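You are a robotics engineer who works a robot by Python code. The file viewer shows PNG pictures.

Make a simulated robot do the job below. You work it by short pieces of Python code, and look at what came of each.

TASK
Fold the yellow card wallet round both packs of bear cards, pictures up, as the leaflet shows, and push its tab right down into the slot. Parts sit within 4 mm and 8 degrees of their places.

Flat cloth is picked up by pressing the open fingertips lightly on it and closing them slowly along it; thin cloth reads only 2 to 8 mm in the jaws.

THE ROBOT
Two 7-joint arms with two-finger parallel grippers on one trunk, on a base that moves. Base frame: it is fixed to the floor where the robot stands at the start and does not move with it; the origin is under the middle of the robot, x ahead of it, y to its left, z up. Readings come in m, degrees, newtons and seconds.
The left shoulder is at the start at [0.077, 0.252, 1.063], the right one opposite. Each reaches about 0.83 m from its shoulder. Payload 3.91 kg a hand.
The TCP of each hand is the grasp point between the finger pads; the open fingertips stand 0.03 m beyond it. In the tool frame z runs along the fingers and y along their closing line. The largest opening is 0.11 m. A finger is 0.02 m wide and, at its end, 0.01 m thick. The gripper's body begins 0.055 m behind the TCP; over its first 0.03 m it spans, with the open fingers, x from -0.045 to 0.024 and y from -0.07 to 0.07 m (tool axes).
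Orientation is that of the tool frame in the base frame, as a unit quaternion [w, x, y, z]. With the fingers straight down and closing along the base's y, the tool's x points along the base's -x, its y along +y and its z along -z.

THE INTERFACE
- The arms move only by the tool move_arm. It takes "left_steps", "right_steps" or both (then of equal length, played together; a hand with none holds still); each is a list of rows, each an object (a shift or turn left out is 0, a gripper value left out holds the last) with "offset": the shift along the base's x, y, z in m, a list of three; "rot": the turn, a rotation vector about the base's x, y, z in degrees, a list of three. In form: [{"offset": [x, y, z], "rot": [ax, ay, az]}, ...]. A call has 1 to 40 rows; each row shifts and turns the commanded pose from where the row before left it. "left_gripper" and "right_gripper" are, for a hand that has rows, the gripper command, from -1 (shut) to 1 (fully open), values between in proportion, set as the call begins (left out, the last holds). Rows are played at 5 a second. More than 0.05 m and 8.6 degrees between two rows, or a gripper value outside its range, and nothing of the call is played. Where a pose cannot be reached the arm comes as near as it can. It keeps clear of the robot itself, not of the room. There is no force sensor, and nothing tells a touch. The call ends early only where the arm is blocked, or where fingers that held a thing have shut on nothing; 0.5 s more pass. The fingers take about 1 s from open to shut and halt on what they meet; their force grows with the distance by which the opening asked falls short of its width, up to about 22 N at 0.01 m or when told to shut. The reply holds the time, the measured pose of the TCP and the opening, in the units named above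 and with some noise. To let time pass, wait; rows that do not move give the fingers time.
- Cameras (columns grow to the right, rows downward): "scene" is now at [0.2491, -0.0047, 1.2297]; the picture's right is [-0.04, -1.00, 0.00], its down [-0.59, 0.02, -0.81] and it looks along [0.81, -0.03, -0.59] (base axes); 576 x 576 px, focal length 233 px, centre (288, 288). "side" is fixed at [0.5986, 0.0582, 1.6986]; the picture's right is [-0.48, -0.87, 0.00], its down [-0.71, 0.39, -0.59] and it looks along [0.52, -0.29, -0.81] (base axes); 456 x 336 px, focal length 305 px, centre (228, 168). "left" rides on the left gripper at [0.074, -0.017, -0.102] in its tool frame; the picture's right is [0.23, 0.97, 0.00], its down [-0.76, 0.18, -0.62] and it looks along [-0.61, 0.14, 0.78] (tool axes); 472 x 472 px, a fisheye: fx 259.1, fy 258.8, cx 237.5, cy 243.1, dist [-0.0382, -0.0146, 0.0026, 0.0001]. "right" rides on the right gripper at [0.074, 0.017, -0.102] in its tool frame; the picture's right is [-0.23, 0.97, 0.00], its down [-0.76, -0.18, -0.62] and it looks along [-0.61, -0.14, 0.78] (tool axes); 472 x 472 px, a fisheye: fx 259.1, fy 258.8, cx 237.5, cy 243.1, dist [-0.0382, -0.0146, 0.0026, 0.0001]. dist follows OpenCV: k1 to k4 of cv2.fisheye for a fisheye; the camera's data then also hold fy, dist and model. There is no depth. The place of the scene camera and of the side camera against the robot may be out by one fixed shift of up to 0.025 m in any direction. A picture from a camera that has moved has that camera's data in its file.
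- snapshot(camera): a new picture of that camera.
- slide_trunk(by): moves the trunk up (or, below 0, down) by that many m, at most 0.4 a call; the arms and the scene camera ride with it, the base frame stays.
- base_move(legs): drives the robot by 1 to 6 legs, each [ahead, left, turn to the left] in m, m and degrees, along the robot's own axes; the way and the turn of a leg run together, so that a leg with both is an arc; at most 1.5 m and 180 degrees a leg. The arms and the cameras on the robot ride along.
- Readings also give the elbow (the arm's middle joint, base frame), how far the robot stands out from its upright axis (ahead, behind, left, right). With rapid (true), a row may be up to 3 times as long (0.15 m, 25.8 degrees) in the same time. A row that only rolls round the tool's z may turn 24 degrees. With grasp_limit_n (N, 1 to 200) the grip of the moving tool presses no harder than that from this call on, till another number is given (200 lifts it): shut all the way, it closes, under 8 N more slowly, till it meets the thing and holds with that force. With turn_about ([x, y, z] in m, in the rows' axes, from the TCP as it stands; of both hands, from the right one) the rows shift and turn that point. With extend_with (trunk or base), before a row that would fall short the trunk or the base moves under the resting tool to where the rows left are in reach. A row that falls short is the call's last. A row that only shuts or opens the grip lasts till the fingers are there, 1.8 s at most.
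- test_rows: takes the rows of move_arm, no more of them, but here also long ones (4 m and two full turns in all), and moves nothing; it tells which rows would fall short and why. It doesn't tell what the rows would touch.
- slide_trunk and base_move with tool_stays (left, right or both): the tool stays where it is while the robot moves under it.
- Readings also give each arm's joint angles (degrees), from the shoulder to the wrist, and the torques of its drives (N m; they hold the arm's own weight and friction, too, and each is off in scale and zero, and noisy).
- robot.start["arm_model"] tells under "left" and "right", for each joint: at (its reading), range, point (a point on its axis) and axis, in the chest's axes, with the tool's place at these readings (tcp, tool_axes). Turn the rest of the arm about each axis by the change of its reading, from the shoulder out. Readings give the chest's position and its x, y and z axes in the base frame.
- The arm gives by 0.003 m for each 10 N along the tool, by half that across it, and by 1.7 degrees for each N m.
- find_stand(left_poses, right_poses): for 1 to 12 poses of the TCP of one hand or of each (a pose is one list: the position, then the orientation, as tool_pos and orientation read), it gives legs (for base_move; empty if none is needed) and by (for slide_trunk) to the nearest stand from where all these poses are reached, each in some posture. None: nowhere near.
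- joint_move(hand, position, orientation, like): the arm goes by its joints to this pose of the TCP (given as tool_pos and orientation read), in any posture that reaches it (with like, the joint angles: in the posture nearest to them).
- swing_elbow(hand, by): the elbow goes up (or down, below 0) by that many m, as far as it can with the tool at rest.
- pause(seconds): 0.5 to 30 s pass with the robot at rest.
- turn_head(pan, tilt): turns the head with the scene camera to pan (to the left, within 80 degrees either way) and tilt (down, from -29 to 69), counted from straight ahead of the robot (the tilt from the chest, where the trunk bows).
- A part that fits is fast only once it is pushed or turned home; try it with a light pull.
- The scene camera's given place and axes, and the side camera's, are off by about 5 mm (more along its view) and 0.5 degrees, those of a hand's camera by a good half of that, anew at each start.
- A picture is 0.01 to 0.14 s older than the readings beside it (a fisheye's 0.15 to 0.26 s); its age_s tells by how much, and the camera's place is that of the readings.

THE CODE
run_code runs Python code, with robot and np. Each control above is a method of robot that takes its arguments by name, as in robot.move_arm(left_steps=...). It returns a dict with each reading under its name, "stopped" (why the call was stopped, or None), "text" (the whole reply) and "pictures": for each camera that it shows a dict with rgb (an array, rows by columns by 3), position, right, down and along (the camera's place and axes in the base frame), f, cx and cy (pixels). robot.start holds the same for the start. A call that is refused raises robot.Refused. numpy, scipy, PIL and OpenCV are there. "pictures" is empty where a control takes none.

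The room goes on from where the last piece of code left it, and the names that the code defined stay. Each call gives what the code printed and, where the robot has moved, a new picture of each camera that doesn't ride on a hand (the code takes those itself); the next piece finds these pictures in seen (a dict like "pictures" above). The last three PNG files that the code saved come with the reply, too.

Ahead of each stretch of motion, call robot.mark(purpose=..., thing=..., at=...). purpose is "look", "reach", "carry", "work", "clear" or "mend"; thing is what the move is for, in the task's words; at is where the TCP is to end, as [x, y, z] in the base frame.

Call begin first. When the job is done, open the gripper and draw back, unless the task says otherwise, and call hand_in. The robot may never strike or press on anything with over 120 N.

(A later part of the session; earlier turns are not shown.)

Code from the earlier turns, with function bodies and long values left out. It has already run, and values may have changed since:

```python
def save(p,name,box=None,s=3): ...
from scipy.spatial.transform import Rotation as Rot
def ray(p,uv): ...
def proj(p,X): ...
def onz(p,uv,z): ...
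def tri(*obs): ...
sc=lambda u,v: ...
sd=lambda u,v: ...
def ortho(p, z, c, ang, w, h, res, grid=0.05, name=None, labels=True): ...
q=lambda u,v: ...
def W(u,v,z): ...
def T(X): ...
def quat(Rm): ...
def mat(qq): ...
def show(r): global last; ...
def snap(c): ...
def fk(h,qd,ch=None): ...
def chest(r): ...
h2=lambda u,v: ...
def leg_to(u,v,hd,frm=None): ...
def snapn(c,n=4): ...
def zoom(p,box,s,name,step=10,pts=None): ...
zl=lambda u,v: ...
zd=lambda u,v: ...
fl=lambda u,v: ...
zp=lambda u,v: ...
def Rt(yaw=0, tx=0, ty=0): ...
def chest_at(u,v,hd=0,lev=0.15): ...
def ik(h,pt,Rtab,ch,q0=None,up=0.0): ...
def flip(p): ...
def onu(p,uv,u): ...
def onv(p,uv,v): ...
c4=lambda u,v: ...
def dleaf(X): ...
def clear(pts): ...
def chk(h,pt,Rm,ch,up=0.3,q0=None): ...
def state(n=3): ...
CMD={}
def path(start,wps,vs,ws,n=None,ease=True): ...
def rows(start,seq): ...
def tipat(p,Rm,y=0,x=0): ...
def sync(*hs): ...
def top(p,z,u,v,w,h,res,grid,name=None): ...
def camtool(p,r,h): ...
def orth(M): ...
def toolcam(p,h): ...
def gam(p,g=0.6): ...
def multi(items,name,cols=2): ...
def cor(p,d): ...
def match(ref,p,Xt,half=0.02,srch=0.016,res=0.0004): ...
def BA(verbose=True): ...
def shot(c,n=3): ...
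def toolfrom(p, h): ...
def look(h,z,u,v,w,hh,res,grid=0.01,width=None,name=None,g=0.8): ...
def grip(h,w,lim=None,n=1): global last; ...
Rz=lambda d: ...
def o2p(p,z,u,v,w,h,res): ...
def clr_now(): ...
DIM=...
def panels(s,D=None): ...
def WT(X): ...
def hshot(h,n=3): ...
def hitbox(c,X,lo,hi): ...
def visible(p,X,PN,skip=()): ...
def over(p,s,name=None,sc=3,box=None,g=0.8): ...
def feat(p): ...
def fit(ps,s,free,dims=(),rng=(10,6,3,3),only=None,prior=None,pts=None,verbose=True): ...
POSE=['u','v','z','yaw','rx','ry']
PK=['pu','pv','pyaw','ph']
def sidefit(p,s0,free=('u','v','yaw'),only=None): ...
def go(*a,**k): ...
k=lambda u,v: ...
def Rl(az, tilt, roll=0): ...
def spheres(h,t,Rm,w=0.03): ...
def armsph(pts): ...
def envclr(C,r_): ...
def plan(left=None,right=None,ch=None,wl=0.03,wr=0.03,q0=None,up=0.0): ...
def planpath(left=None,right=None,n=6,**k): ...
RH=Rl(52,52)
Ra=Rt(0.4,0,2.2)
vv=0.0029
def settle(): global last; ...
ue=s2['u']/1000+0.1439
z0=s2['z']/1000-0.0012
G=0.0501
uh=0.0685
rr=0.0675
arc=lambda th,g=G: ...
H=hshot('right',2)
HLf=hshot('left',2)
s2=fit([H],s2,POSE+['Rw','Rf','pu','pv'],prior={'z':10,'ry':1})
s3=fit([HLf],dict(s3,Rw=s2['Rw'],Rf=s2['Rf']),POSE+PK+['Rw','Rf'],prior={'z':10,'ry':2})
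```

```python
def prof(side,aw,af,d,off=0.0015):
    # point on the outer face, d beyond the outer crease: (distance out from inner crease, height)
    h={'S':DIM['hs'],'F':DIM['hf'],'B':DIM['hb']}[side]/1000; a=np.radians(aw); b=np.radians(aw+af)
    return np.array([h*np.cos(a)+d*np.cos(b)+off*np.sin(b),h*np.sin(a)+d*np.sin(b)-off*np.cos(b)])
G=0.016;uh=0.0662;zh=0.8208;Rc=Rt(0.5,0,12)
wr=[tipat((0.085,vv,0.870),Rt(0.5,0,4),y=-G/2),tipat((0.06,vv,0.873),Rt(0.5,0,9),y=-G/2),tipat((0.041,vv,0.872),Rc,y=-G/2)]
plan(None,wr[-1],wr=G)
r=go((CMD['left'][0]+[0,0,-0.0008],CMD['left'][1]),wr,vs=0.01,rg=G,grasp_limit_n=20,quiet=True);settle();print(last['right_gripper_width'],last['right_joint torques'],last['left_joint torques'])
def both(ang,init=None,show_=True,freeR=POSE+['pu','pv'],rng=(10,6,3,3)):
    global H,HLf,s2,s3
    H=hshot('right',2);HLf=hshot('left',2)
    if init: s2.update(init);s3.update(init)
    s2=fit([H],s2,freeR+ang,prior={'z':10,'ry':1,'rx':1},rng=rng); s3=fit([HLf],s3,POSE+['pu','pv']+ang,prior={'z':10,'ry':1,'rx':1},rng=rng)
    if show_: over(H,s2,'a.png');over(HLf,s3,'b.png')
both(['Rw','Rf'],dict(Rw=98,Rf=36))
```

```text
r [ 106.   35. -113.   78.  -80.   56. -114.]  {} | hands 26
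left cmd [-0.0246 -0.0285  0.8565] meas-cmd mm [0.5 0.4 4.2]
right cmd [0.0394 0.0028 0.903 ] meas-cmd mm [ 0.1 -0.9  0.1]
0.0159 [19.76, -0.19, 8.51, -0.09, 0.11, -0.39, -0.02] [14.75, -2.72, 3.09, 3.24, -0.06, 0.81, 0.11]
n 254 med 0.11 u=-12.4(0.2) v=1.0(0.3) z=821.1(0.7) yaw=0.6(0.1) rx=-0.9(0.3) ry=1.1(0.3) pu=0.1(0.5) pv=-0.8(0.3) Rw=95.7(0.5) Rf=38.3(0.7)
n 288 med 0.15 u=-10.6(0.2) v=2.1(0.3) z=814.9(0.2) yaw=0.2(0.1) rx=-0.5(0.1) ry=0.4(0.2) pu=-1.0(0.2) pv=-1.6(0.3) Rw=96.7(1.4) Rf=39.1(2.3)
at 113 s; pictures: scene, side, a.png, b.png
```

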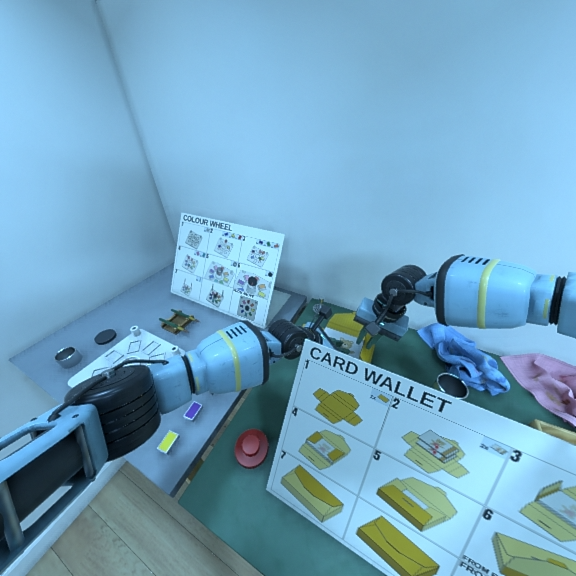

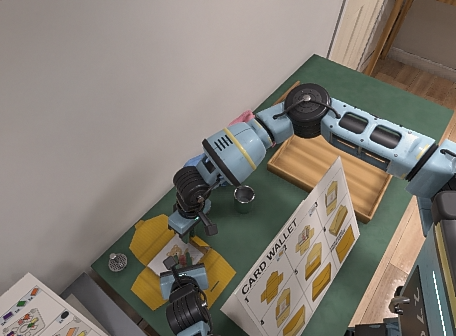

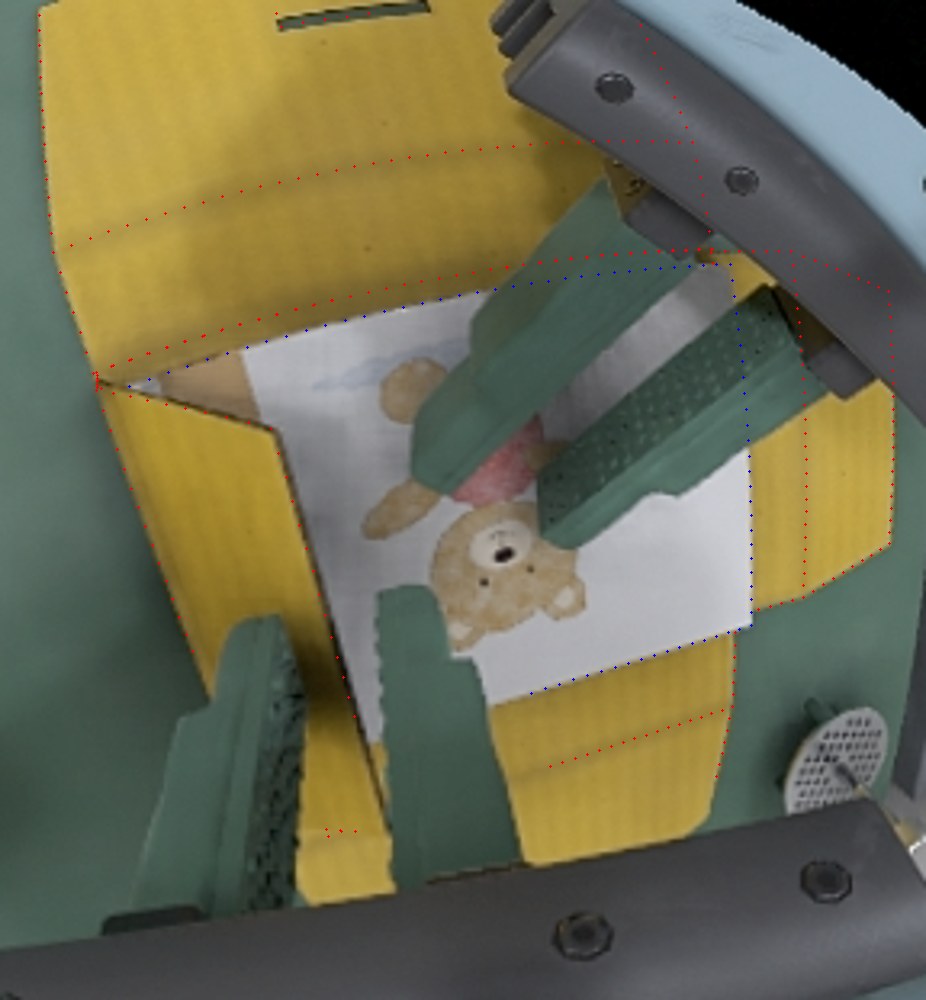

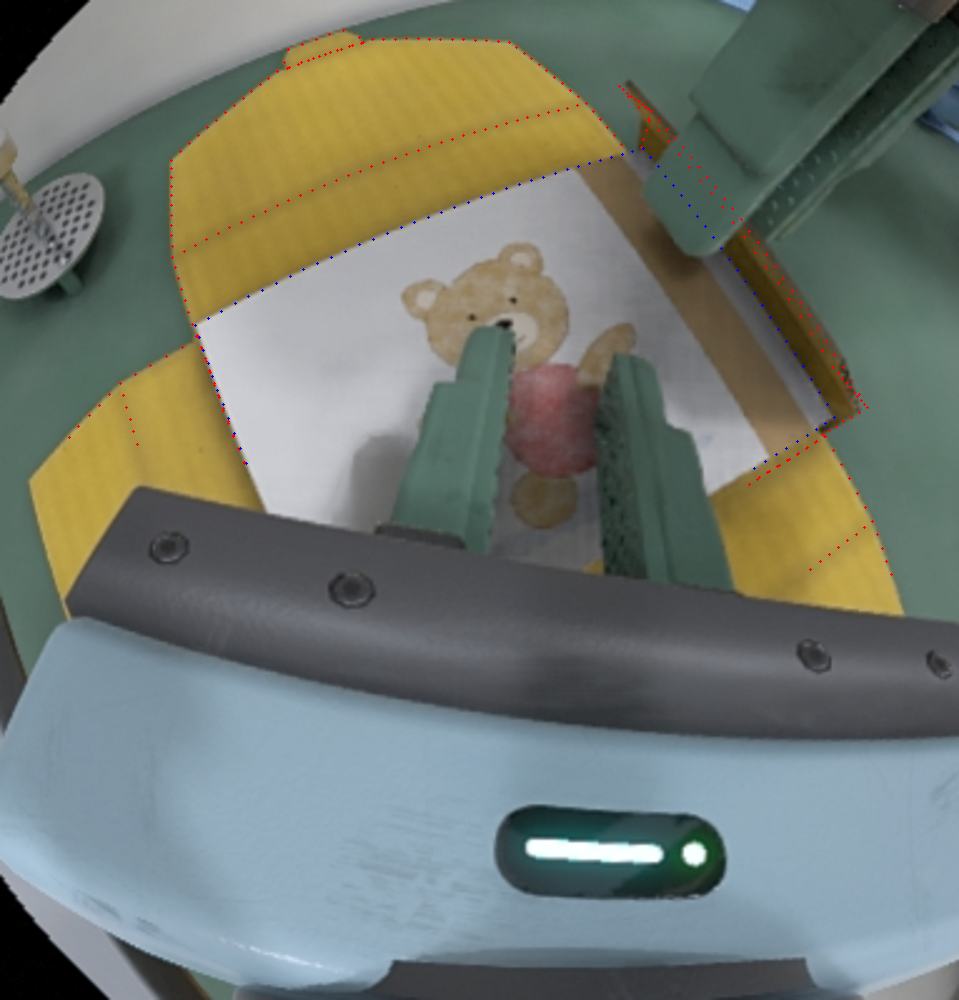

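```python
G=0.06
r=go(None,[tipat((0.075,vv,0.873),Rc,y=-G/2),tipat((0.098,vv,0.866),Rc,y=-G/2)],vs=0.012,rg=G,quiet=True);settle();print(last['right_gripper_width'],last['right_joint torques'])
HLf=hshot('left',2);H=hshot('right',2);save(H,'c.png',None,2)
both(['Rw','Rf'],dict(Rw=70,Rf=15),rng=(16,10,6,3,3))
```

```text
right cmd [0.0749 0.0026 0.9016] meas-cmd mm [ 0.6 -1.8 -0.3]
0.0605 [19.11, -0.36, 8.37, -0.41, 0.09, -0.21, -0.01]
n 242 med 0.13 u=-12.0(0.2) v=1.8(0.2) z=821.3(0.5) yaw=0.7(0.1) rx=-0.9(0.3) ry=0.9(0.2) pu=-0.4(0.2) pv=-1.5(0.3) Rw=46.9(1.3) Rf=72.4(2.1)
n 324 med 0.13 u=-10.6(0.2) v=2.1(0.2) z=814.9(0.2) yaw=0.2(0.1) rx=-0.5(0.1) ry=0.4(0.2) pu=-1.0(0.2) pv=-1.5(0.2) Rw=49.3(1.7) Rf=18.9(2.3)
at 115 s; pictures: scene, side, c.png, a.png, b.png
```

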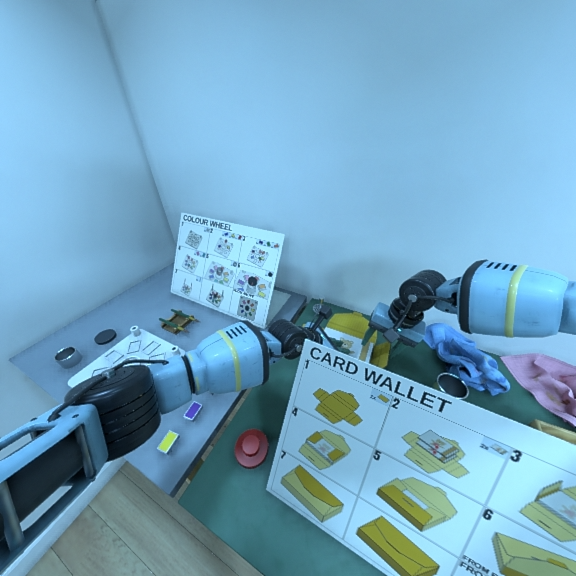

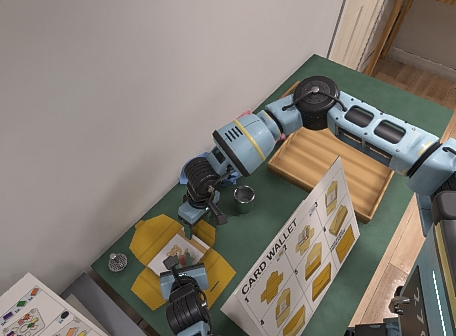

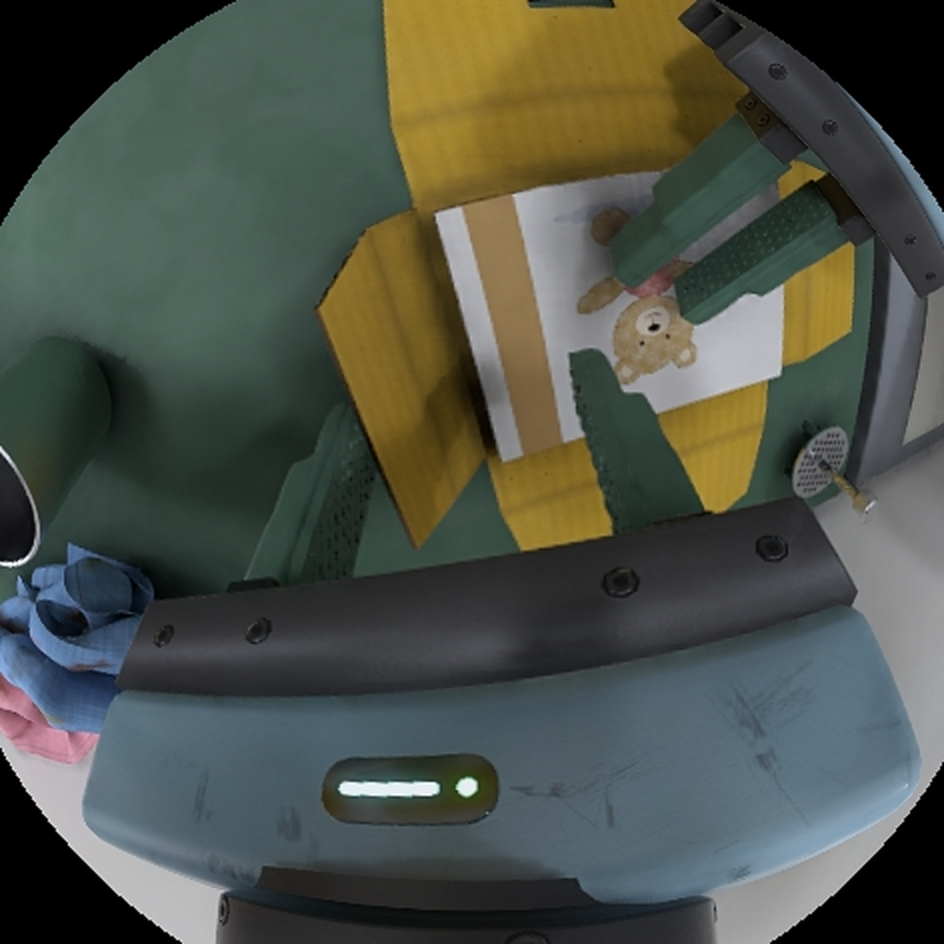

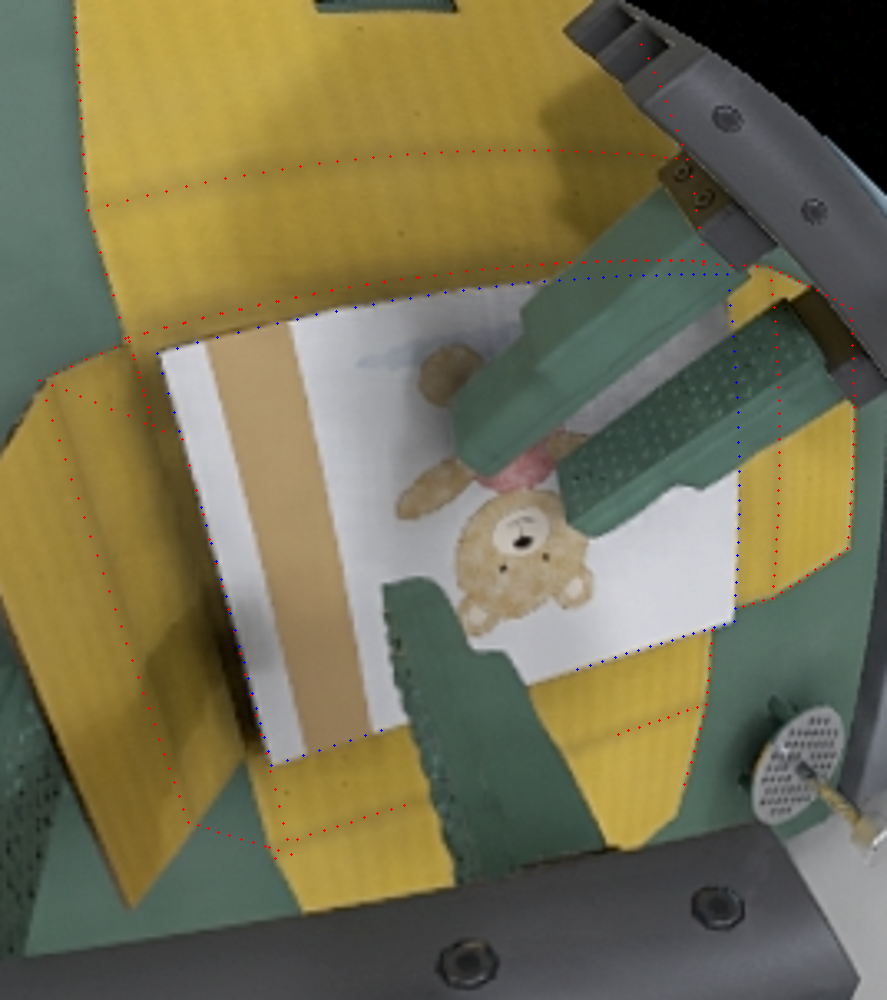

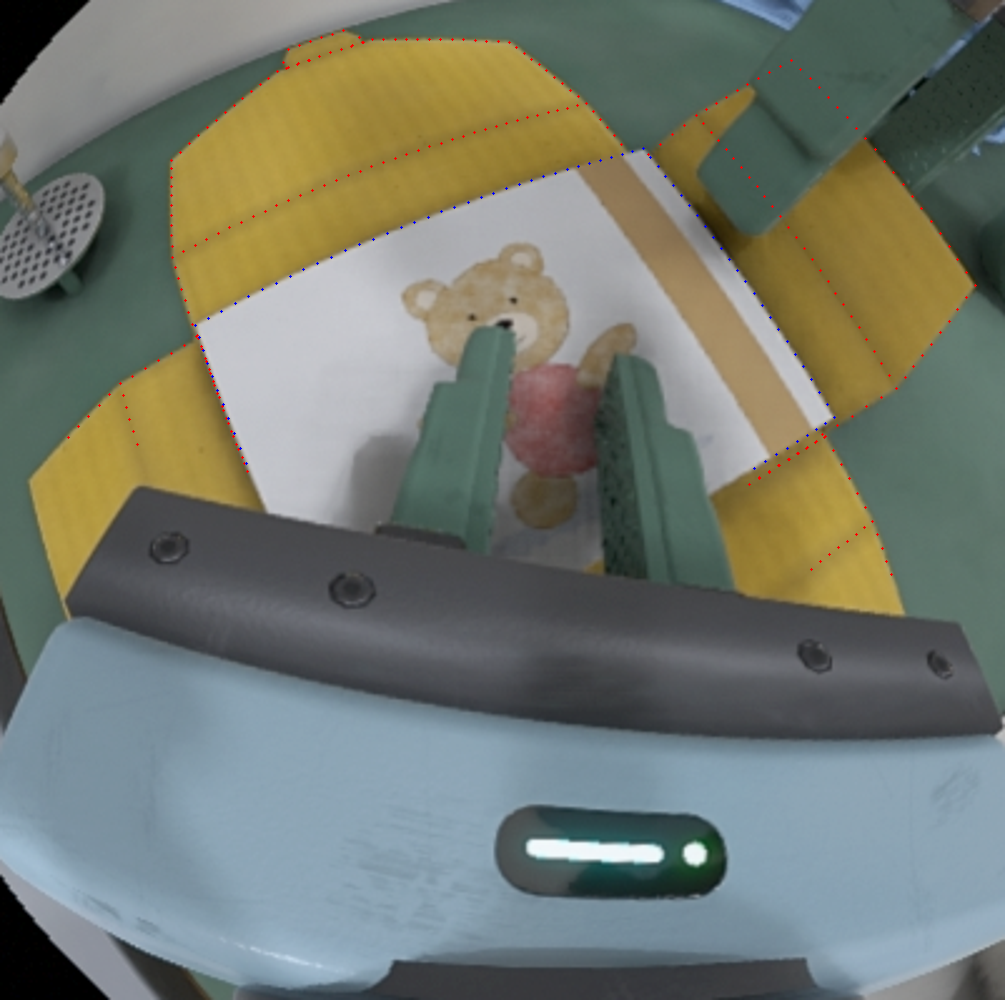

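```python
r=go(None,[tipat((0.115,vv,0.852),Rc,y=-G/2),tipat((0.127,vv,0.832),Rc,y=-G/2)],vs=0.012,quiet=True);settle();print(last['right_gripper_width'],last['right_joint torques'])
both(['Rw','Rf'],dict(Rw=28,Rf=8),rng=(16,10,6,3,3))
```

```text
right cmd [0.1039 0.0026 0.8676] meas-cmd mm [ 1.  -1.9  0.2]
0.0606 [18.37, -0.18, 8.42, -0.22, 0.09, -0.15, -0.02]
n 200 med 0.16 u=-11.8(0.3) v=2.0(0.3) z=820.9(0.5) yaw=0.6(0.1) rx=-0.3(0.3) ry=0.8(0.2) pu=-0.8(0.2) pv=-1.3(0.3) Rw=51.7(1.1) Rf=13.8(2.2)
n 333 med 0.14 u=-10.3(0.2) v=2.1(0.2) z=814.9(0.2) yaw=0.2(0.1) rx=-0.5(0.1) ry=0.5(0.2) pu=-1.0(0.2) pv=-1.6(0.2) Rw=48.1(1.6) Rf=18.4(2.5)
at 117 s; pictures: scene, side, a.png, b.png
```

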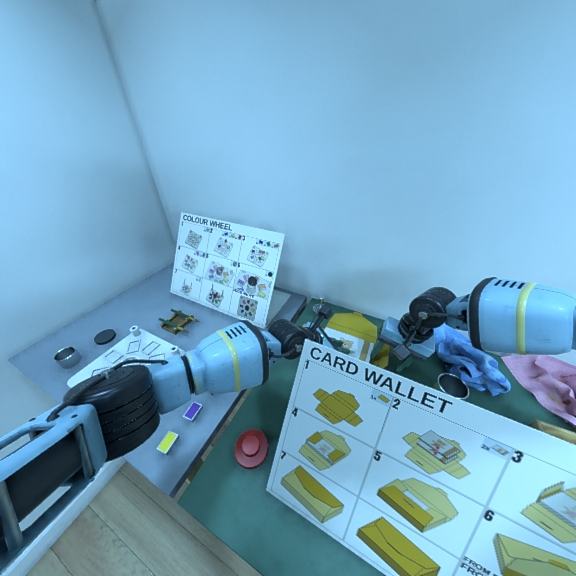

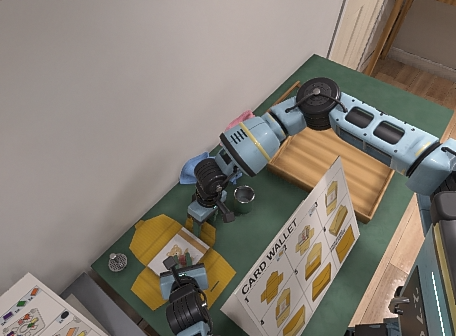

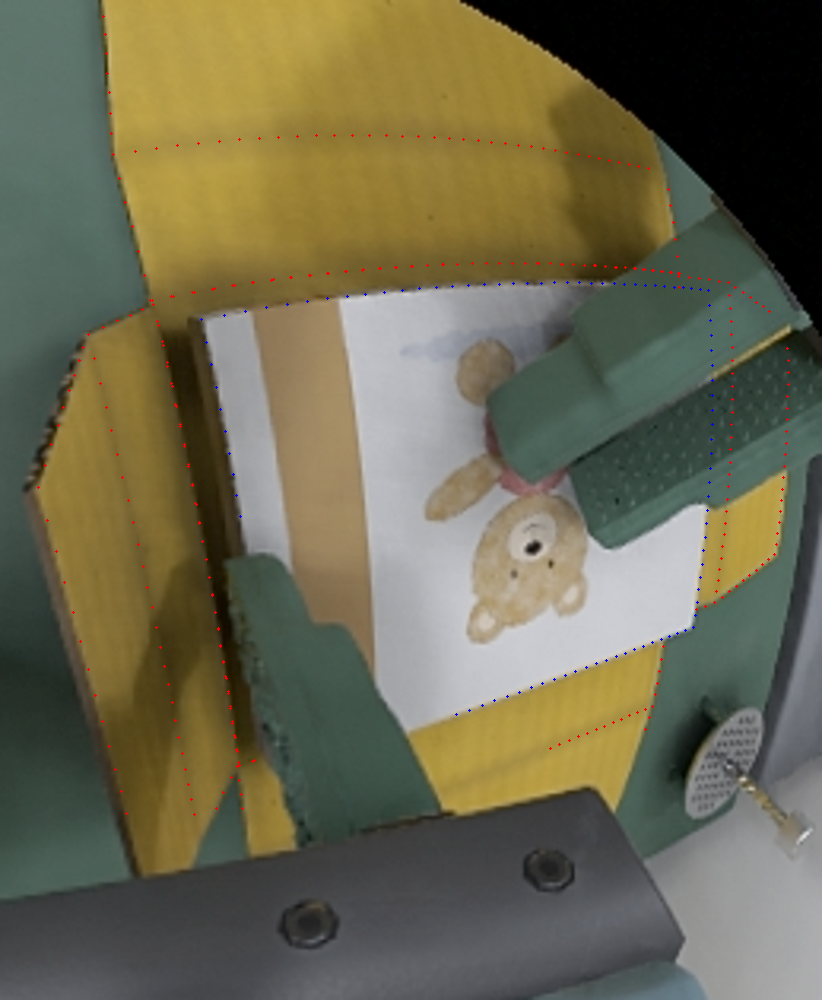

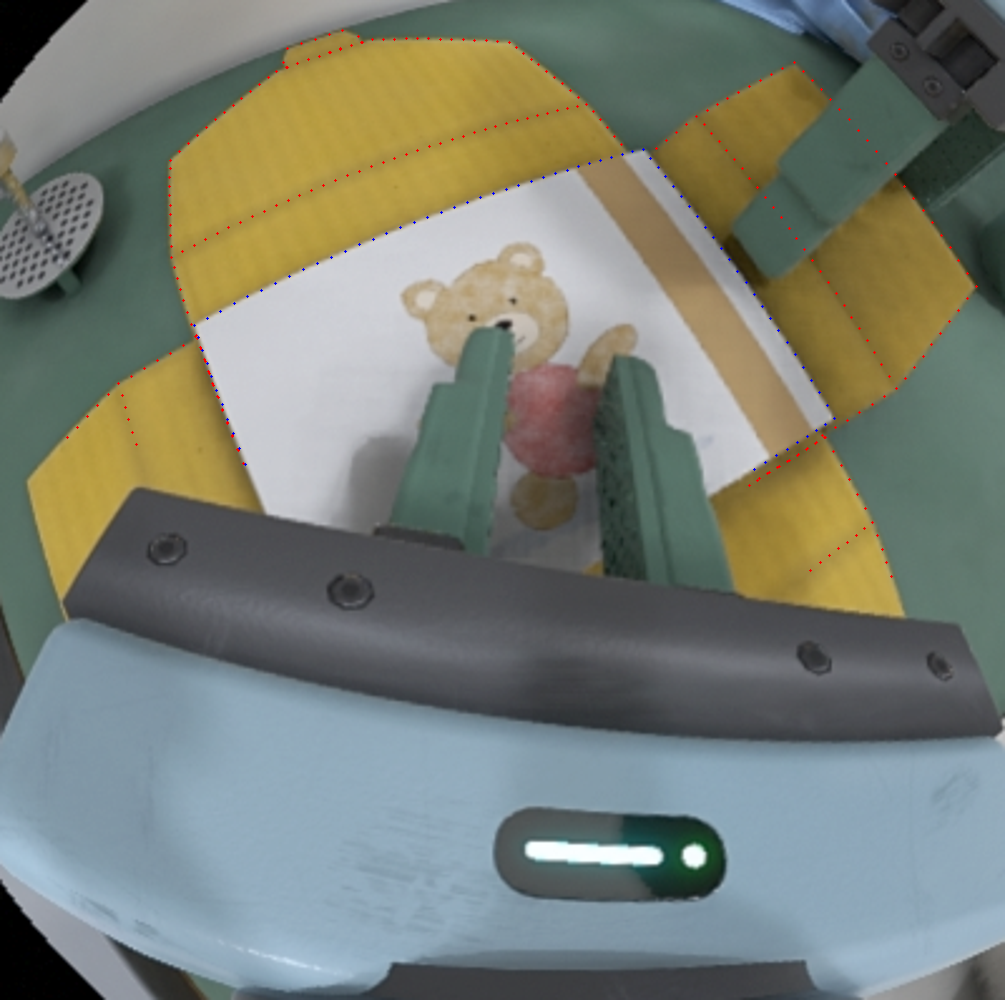

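```python
G=0.085;uh=0.0642;zh=0.8205;vv=0.031
def sideR(aw,af,lean):
    Rm=Rt(0.5,0,lean)
    if aw+af<180-lean: p=prof('S',aw,af,0.035); y=-G/2
    else: p=prof('S',aw,af,0.026); y=-G/2-0.009
    return tipat((uh+p[0],vv,zh+p[1]),Rm,y=y)
wr=[sideR(44,18,20),sideR(60,24,27),sideR(78,31,33),sideR(94,38,35),sideR(98,58,35),sideR(98,80,35),sideR(97,100,35)]
for w in wr: plan(None,w,wr=G)
for w in wr[-1:]: plan(None,w,wr=G,up=0.5)
```

```text
r [ 105.   42. -110.   78.  -75.   52. -124.]  {} | hands 76
r [ 104.   44. -108.   79.  -71.   47. -128.]  {} | hands 75
r [ 103.   43. -107.   78.  -66.   43. -132.]  {} | hands 66
r [ 102.   41. -107.   76.  -64.   40. -133.]  {} | hands 56
r [ 101.   39. -107.   74.  -64.   40. -134.]  {} | hands 46
r [ 100.   38. -108.   73.  -63.   39. -135.]  {} | hands 44
r [  99.   38. -108.   72.  -63.   38. -136.]  {'leaf': 39} | hands 45
r [ 115.   29. -140.   72.  -19.   27. -160.]  {} | hands 45
at 117 s; pictures: none, as the robot has not moved
```

```python
robot.mark(purpose='work',thing='right side flap of the wallet',at=list(W(*wr[-1][0])))
r=go(None,[tipat((0.118,0.02,0.855),Rt(0.5,0,16),y=-G/2)]+wr,vs=0.012,rg=G,quiet=True);clr_now()
last=robot.pause(seconds=8);print(last['right_gripper_width'],last['right_joint torques'])
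both(['Rw','Rf'],dict(Rw=97,Rf=100),rng=(10,6,3,3))
```

```text
right cmd [0.0105 0.0306 0.8962] meas-cmd mm [-0.3 -1.1  1.3]
left leaflet clearance 0.046
right leaflet clearance 0.023
0.085 [17.46, 0.78, 7.36, 0.67, 0.19, -0.09, 0.0]
n 280 med 0.14 u=-10.7(0.1) v=2.3(0.4) z=819.6(0.5) yaw=0.6(0.1) rx=-0.3(0.2) ry=1.3(0.2) pu=-1.8(0.4) pv=-0.4(0.4) Rw=99.3(3.5) Rf=68.2(177.5)
n 280 med 0.11 u=-10.6(0.3) v=2.2(0.2) z=815.1(0.2) yaw=0.2(0.1) rx=-0.6(0.1) ry=0.4(0.2) pu=-1.7(0.3) pv=-1.5(0.2) Rw=106.7(0.4) Rf=90.8(1.3)
at 129 s; pictures: scene, side, a.png, b.png
```

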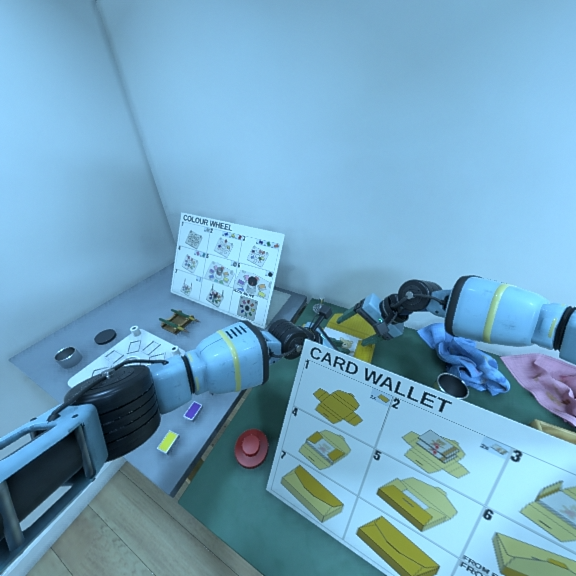

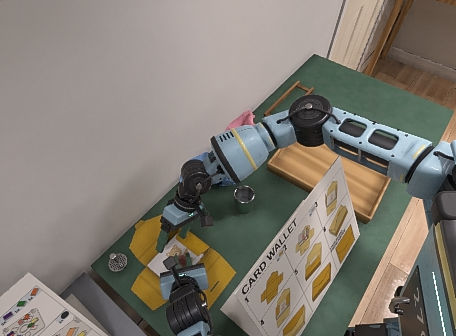

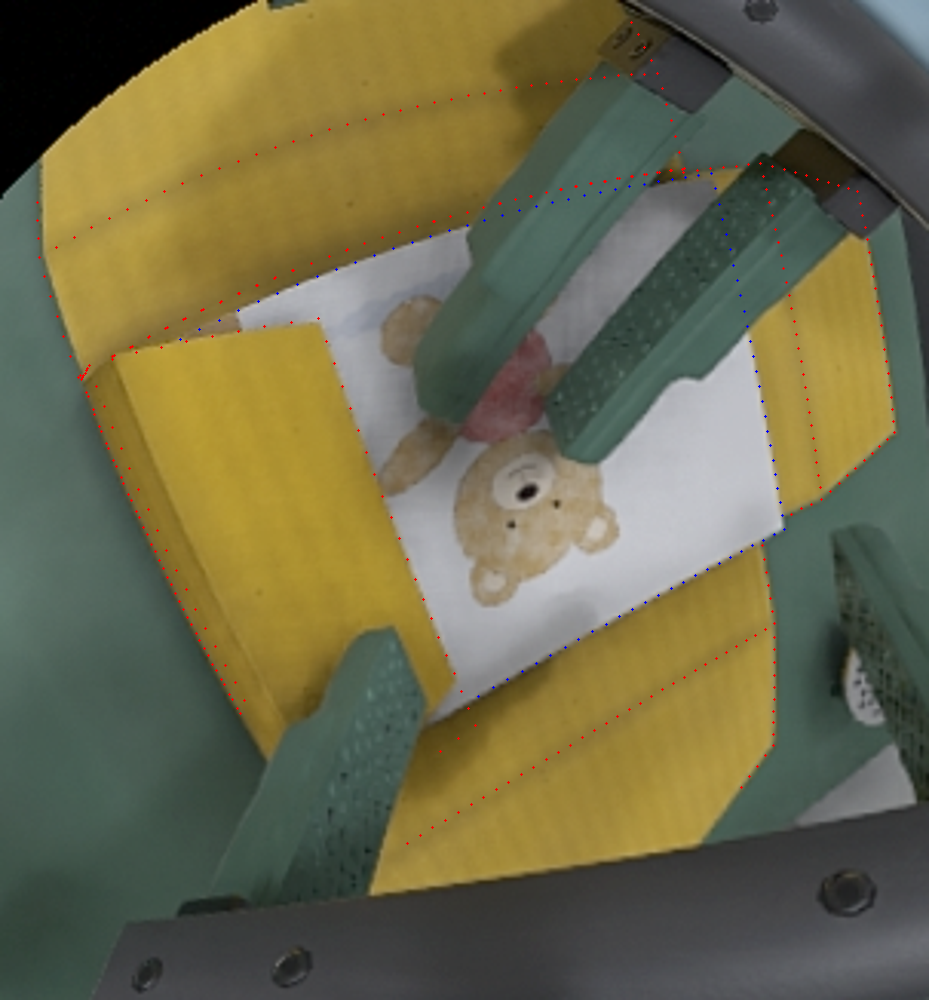

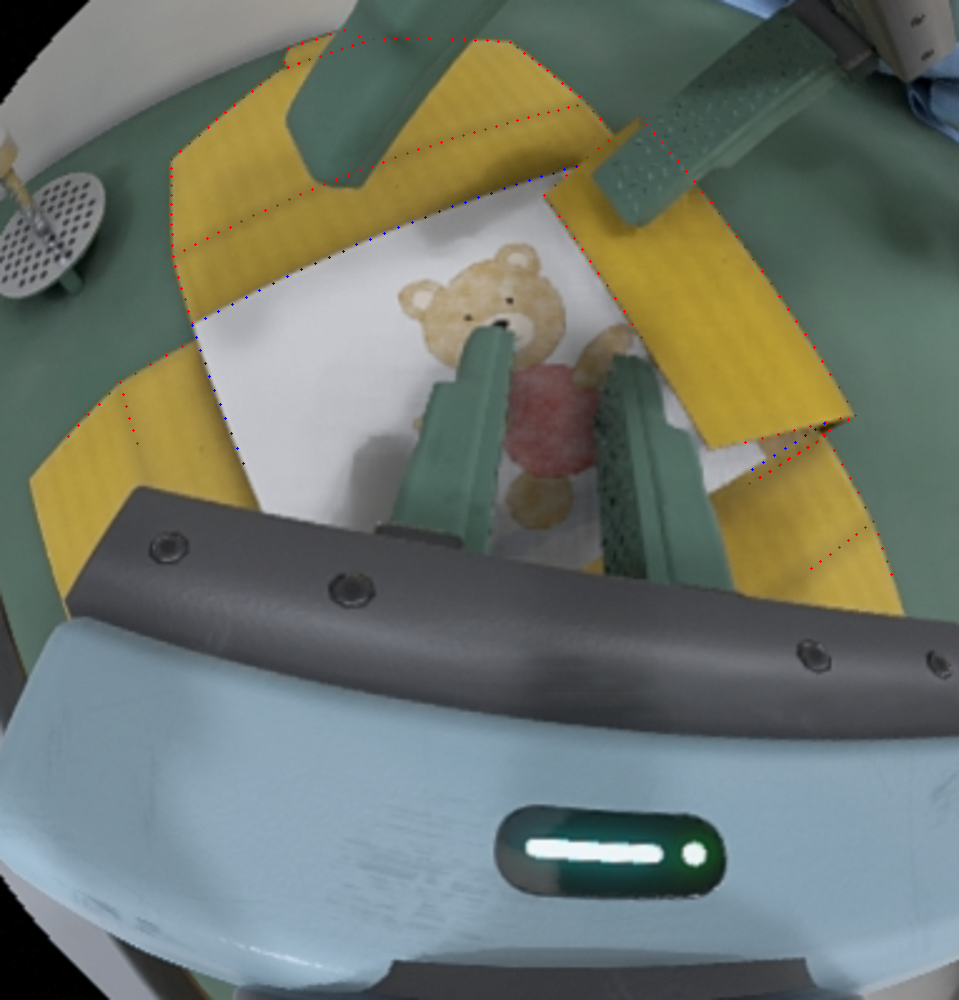

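```python
r=go(None,[sideR(92,80,35),sideR(80,60,35),sideR(64,48,35)],vs=0.014,quiet=True);settle()
both(['Rw','Rf'],dict(Rw=75,Rf=62),rng=(20,10,6,3,3))
```

```text
right cmd [0.0471 0.0306 0.9276] meas-cmd mm [-0.9 -1.4  0.3]
n 333 med 0.19 u=-12.4(0.2) v=2.2(0.2) z=822.6(0.7) yaw=0.7(0.1) rx=-0.7(0.2) ry=0.4(0.3) pu=-0.7(0.5) pv=-1.2(0.3) Rw=60.9(0.5) Rf=101.9(409.8)
n 325 med 0.15 u=-10.7(0.3) v=2.1(0.2) z=815.0(0.2) yaw=0.1(0.1) rx=-0.6(0.1) ry=0.4(0.2) pu=-1.9(0.2) pv=-1.4(0.2) Rw=62.1(1.5) Rf=52.8(1.7)
at 131 s; pictures: scene, side, a.png, b.png
```

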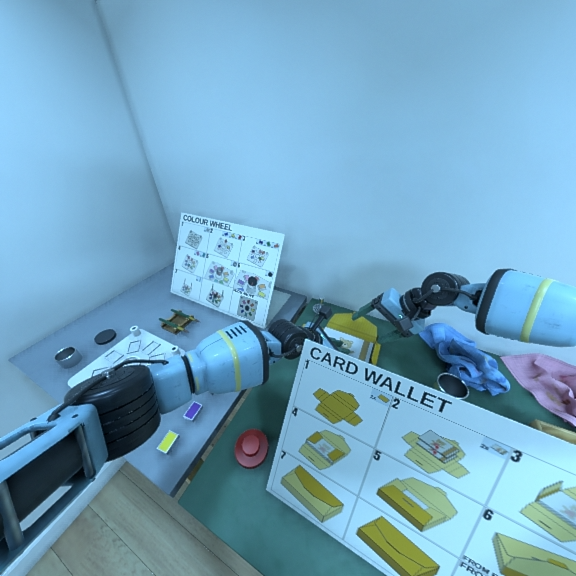

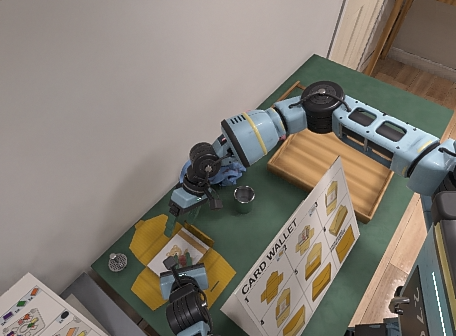

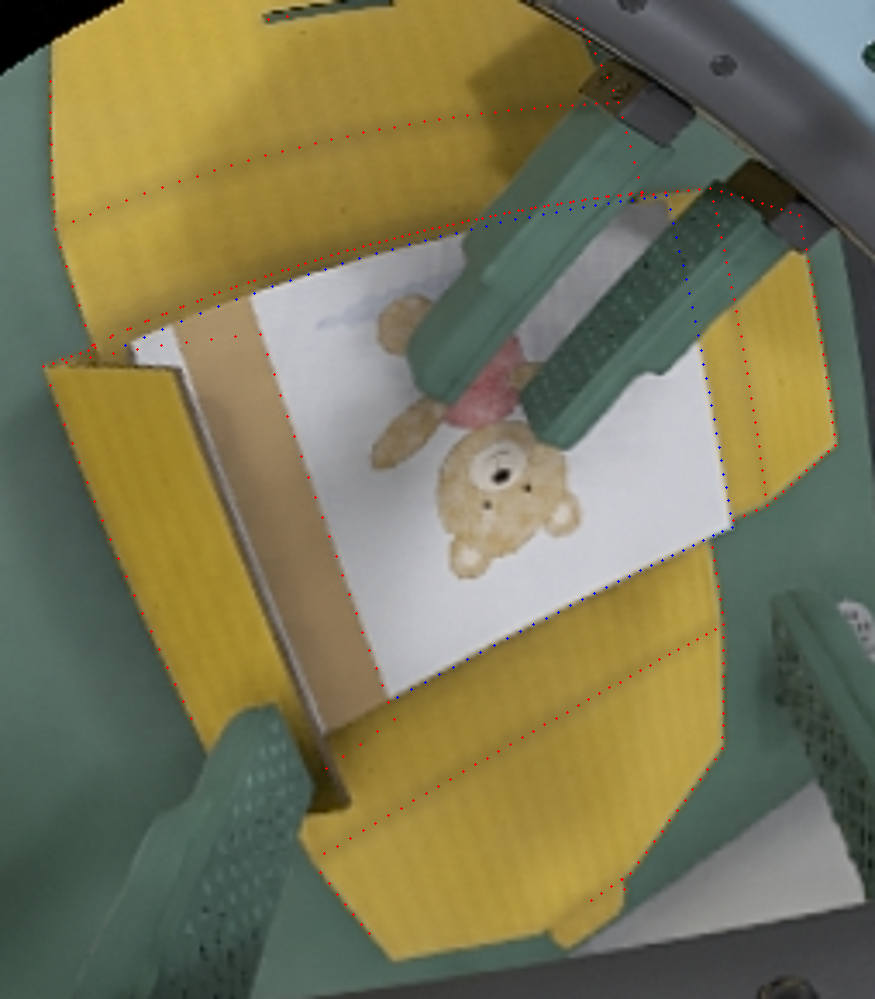

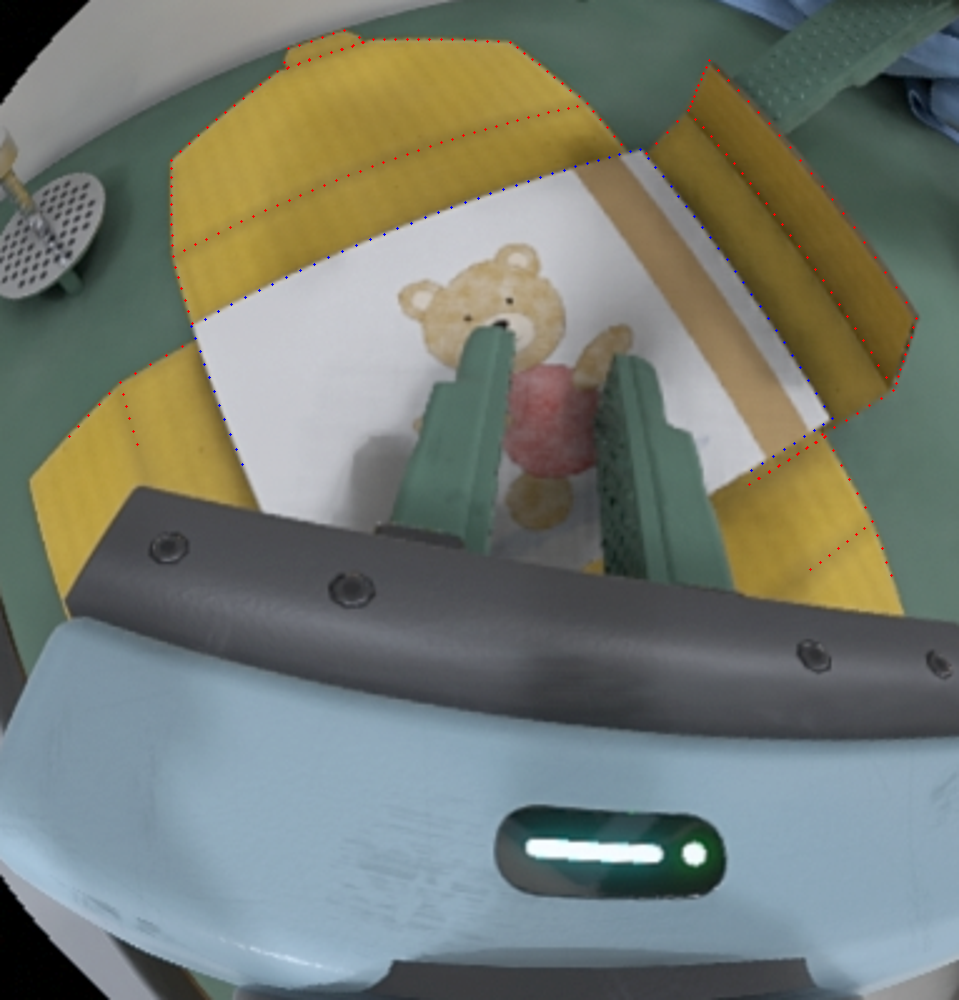

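```python
RLe=Rt(0.3,0,-2.2)
KP={'A1':('right',sideR(95,108,35)),'A4':('right',tipat((-0.012,0.031,0.842),Rt(0.5))),'B1':('right',tipat((0.018,0,0.842),Rt(-90,0,25))),'B4':('right',tipat((0.164,0,0.82),Ra,y=-0.027)),'B5':('right',tipat((-0.01,0,0.856),Rt(0,0,25))),
'A2':('left',tipat((-0.156,-0.015,0.82),RLe,y=0.027)),'A3':('left',tipat((-0.06,-0.025,0.843),Rt(0,30,-30))),'B2':('left',tipat((-0.165,0,0.82),RLe,y=0.027))}
for st in ((0.109,-0.602,26.8,0.15),(0.115,-0.575,18,0.15),(0.12,-0.56,13,0.15),(0.125,-0.555,10,0.15),(0.12,-0.56,15,0.12)):
    ch=chest_at(*st);print(st,end=': ')
    for k,(h,ps) in KP.items():
        x,ep,er,pts=ik(h,*ps,ch,np.array([108,20,-140,60,-55,50,-30 if k=='B1' else -115.]) if h=='right' else np.array([85,10,-90,50,-95,65,-135.]),0.6 if h=='right' else 0)
        print(k,'q4=%d q7=%d clr=%d%s'%(x[3],x[6],1000*clear(pts),' ERR%d'%(ep*1000) if ep>0.001 else ''),end='; ')
    print()
```

```text
(0.109, -0.602, 26.8, 0.15): A1 q4=71 q7=-169 clr=93; A4 q4=46 q7=-129 clr=57; B1 q4=78 q7=-52 clr=97; B4 q4=82 q7=-119 clr=98; B5 q4=76 q7=-141 clr=102; A2 q4=13 q7=-171 clr=26 ERR28; A3 q4=54 q7=-167 clr=84; B2 q4=14 q7=-171 clr=31 ERR37; 
(0.115, -0.575, 18, 0.15): A1 q4=66 q7=-170 clr=90; A4 q4=32 q7=-133 clr=21; B1 q4=73 q7=-57 clr=94; B4 q4=77 q7=-122 clr=98; B5 q4=70 q7=-145 clr=97; A2 q4=31 q7=-163 clr=62; A3 q4=77 q7=-147 clr=85; B2 q4=16 q7=-171 clr=43 ERR2; 
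(0.12, -0.56, 13, 0.15): A1 q4=61 q7=-170 clr=82; A4 q4=14 q7=-139 clr=-26; B1 q4=69 q7=-59 clr=89; B4 q4=74 q7=-124 clr=93; B5 q4=66 q7=-147 clr=90; A2 q4=54 q7=-150 clr=97; A3 q4=87 q7=-137 clr=85; B2 q4=46 q7=-156 clr=97; 
(0.125, -0.555, 10, 0.15): A1 q4=57 q7=-170 clr=71; A4 q4=10 q7=-138 clr=-34 ERR6; B1 q4=65 q7=-60 clr=80; B4 q4=70 q7=-126 clr=87; B5 q4=61 q7=-148 clr=80; A2 q4=62 q7=-147 clr=106; A3 q4=92 q7=-128 clr=85; B2 q4=55 q7=-151 clr=109; 
(0.12, -0.56, 15, 0.12): A1 q4=71 q7=-167 clr=79; A4 q4=41 q7=-126 clr=26; B1 q4=78 q7=-53 clr=83; B4 q4=82 q7=-119 clr=85; B5 q4=75 q7=-143 clr=87; A2 q4=58 q7=-149 clr=102; A3 q4=91 q7=-139 clr=85; B2 q4=51 q7=-153 clr=103;
at 131 s; pictures: none, as the robot has not moved
```

```python
r=robot.swing_elbow(hand='right',by=0.06);last=r
r=go(None,[sideR(75,62,35),sideR(86,78,35),sideR(92,92,35),sideR(94,107,35)],vs=0.012,quiet=True);settle();clr_now();show(last)
both(['Rw','Rf'],dict(Rw=97,Rf=103),rng=(10,6,3,3))
```

```text
right cmd [0.0125 0.0306 0.8946] meas-cmd mm [-0.3 -0.2  1.9]
left leaflet clearance 0.046
right leaflet clearance 0.058
stopped: None  t 134.6
left T [-0.0242 -0.0286  0.8607] w 0.0218 x [0.372 0.472 0.799] z [ 0.493  0.63  -0.601] elb [-0.244 -0.418  1.048]
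   q [75.0, 1.7, -81.6, 57.6, -106.3, 27.1, -17.7] tq [14.68, -2.66, 3.19, 3.7, -0.05, 0.87, 0.14]
right T [0.0121 0.0303 0.8964] w 0.0848 x [ 0.006 -1.    -0.005] z [-0.57   0.001 -0.822] elb [ 0.339 -0.127  1.201]
   q [106.2, 35.0, -121.5, 71.8, -48.1, 32.7, -142.4] tq [16.6, -0.14, 5.02, -1.3, -0.13, 0.01, 0.01]
base [ 0.1092 -0.602 ] 49.8 trunk [-0.473, 0.041] out [0.643, 0.28, 0.312, 0.501] chest [ 0.1011 -0.5904  1.2244] [0.1839, 0.217, 0.9587]
n 284 med 0.15 u=-11.1(0.1) v=2.1(0.2) z=818.7(0.4) yaw=0.7(0.1) rx=-0.5(0.2) ry=1.3(0.2) pu=-1.8(0.4) pv=-0.8(0.3) Rw=103.4(1.6) Rf=93.3(1.0)
n 286 med 0.11 u=-10.8(0.3) v=2.6(0.2) z=815.2(0.2) yaw=0.1(0.1) rx=-0.7(0.1) ry=0.4(0.2) pu=-1.7(0.3) pv=-1.6(0.2) Rw=100.8(0.5) Rf=98.0(1.3)
at 135 s; pictures: scene, side, a.png, b.png
```

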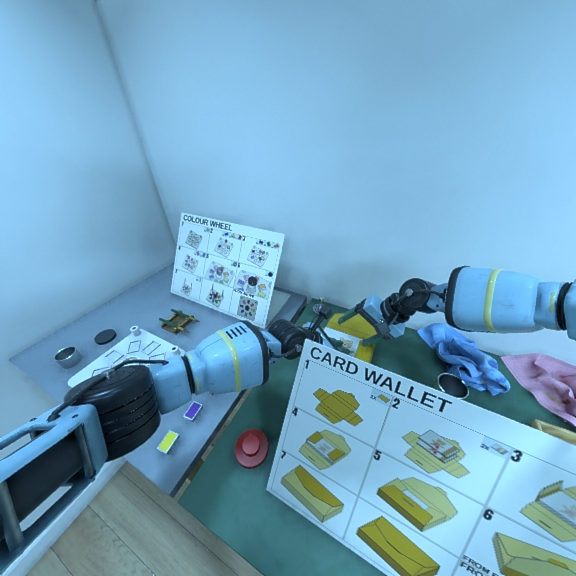

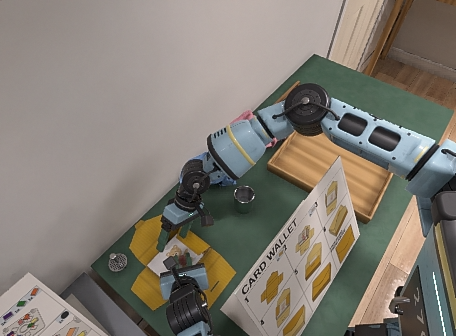

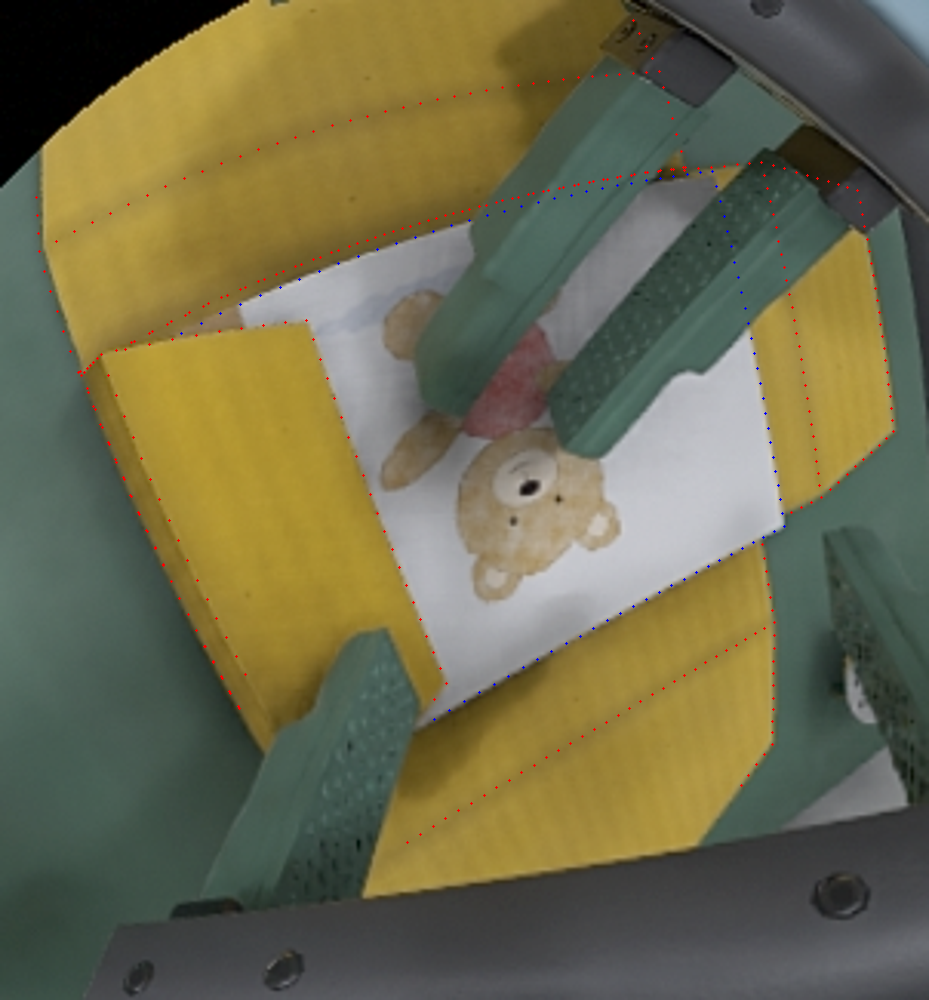

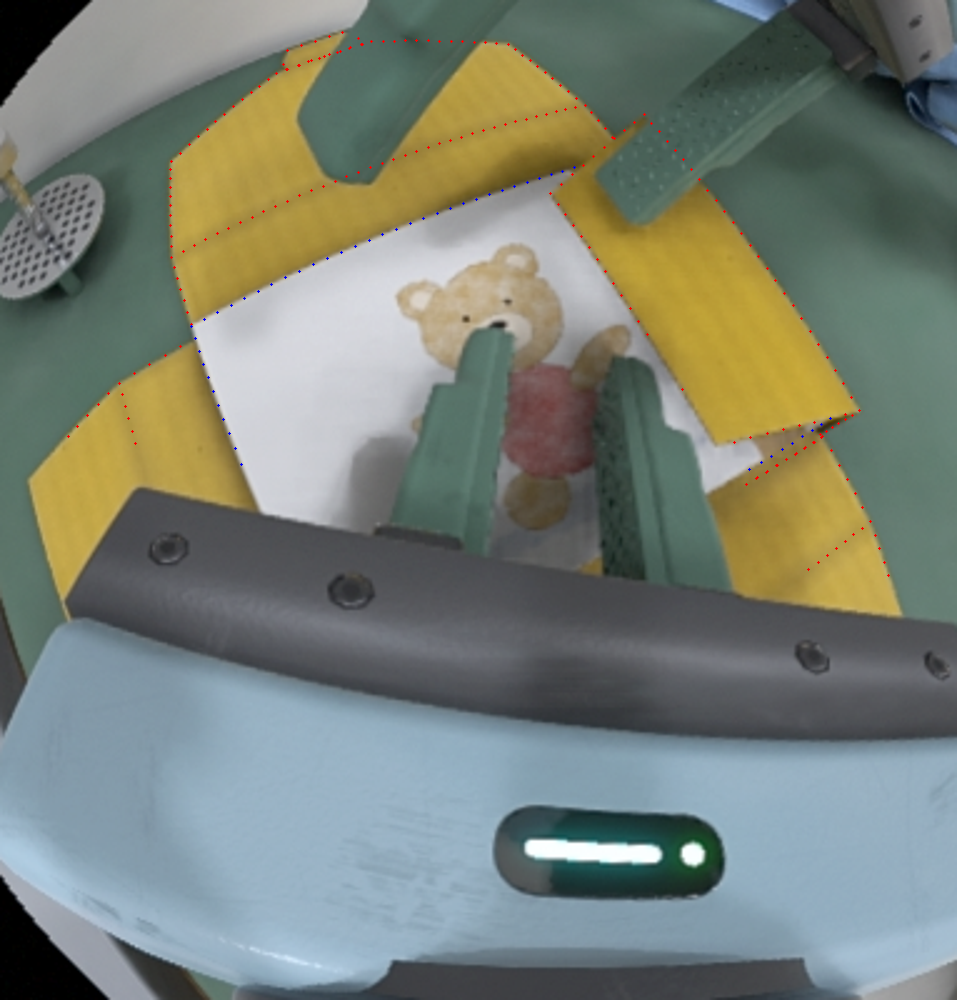

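```python
def RLh(tilt,lean,yaw=0): return Rz(yaw)@Rot.from_euler('y',-lean,degrees=True).as_matrix()@Rot.from_euler('x',tilt,degrees=True).as_matrix()@Rt(180)
GL=0.057;RLe=RLh(17,2.2,0.3);ueL=-0.0105-0.1439
wl=[tipat((-0.025,-0.025,0.852),RH,x=-0.01),tipat((-0.11,-0.02,0.855),RLh(30,12,-10),x=-0.01),tipat((ueL-0.002,0.0,0.828),RLe,x=-0.01,y=-GL/2)]
planpath(wl,None,n=5,wl=GL,wr=0.085);plan(tipat((ueL-0.002,0.0,0.819),RLe,x=-0.01,y=-GL/2),None,wl=GL,wr=0.085)
```

```text
l [  76.    5.  -79.   64. -113.   35.   -6.]  {} | hands 70
l [  80.    5.  -80.   61. -113.   41.    5.]  {} | hands 77
l [  83.    4.  -81.   56. -110.   48.   12.]  {} | hands 78
l [  86.   -3.  -82.   43. -108.   55.   14.]  {} | hands 63
l [  88.  -20.  -83.   11. -106.   57.    6.] ERR 0.008 1.8 {'leaf': 22} | hands 40
l [  88.  -20.  -86.   11. -104.   55.    6.] ERR 0.010 2.1 {'leaf': 22, 'table': 37} | hands 42
at 135 s; pictures: none, as the robot has not moved
```

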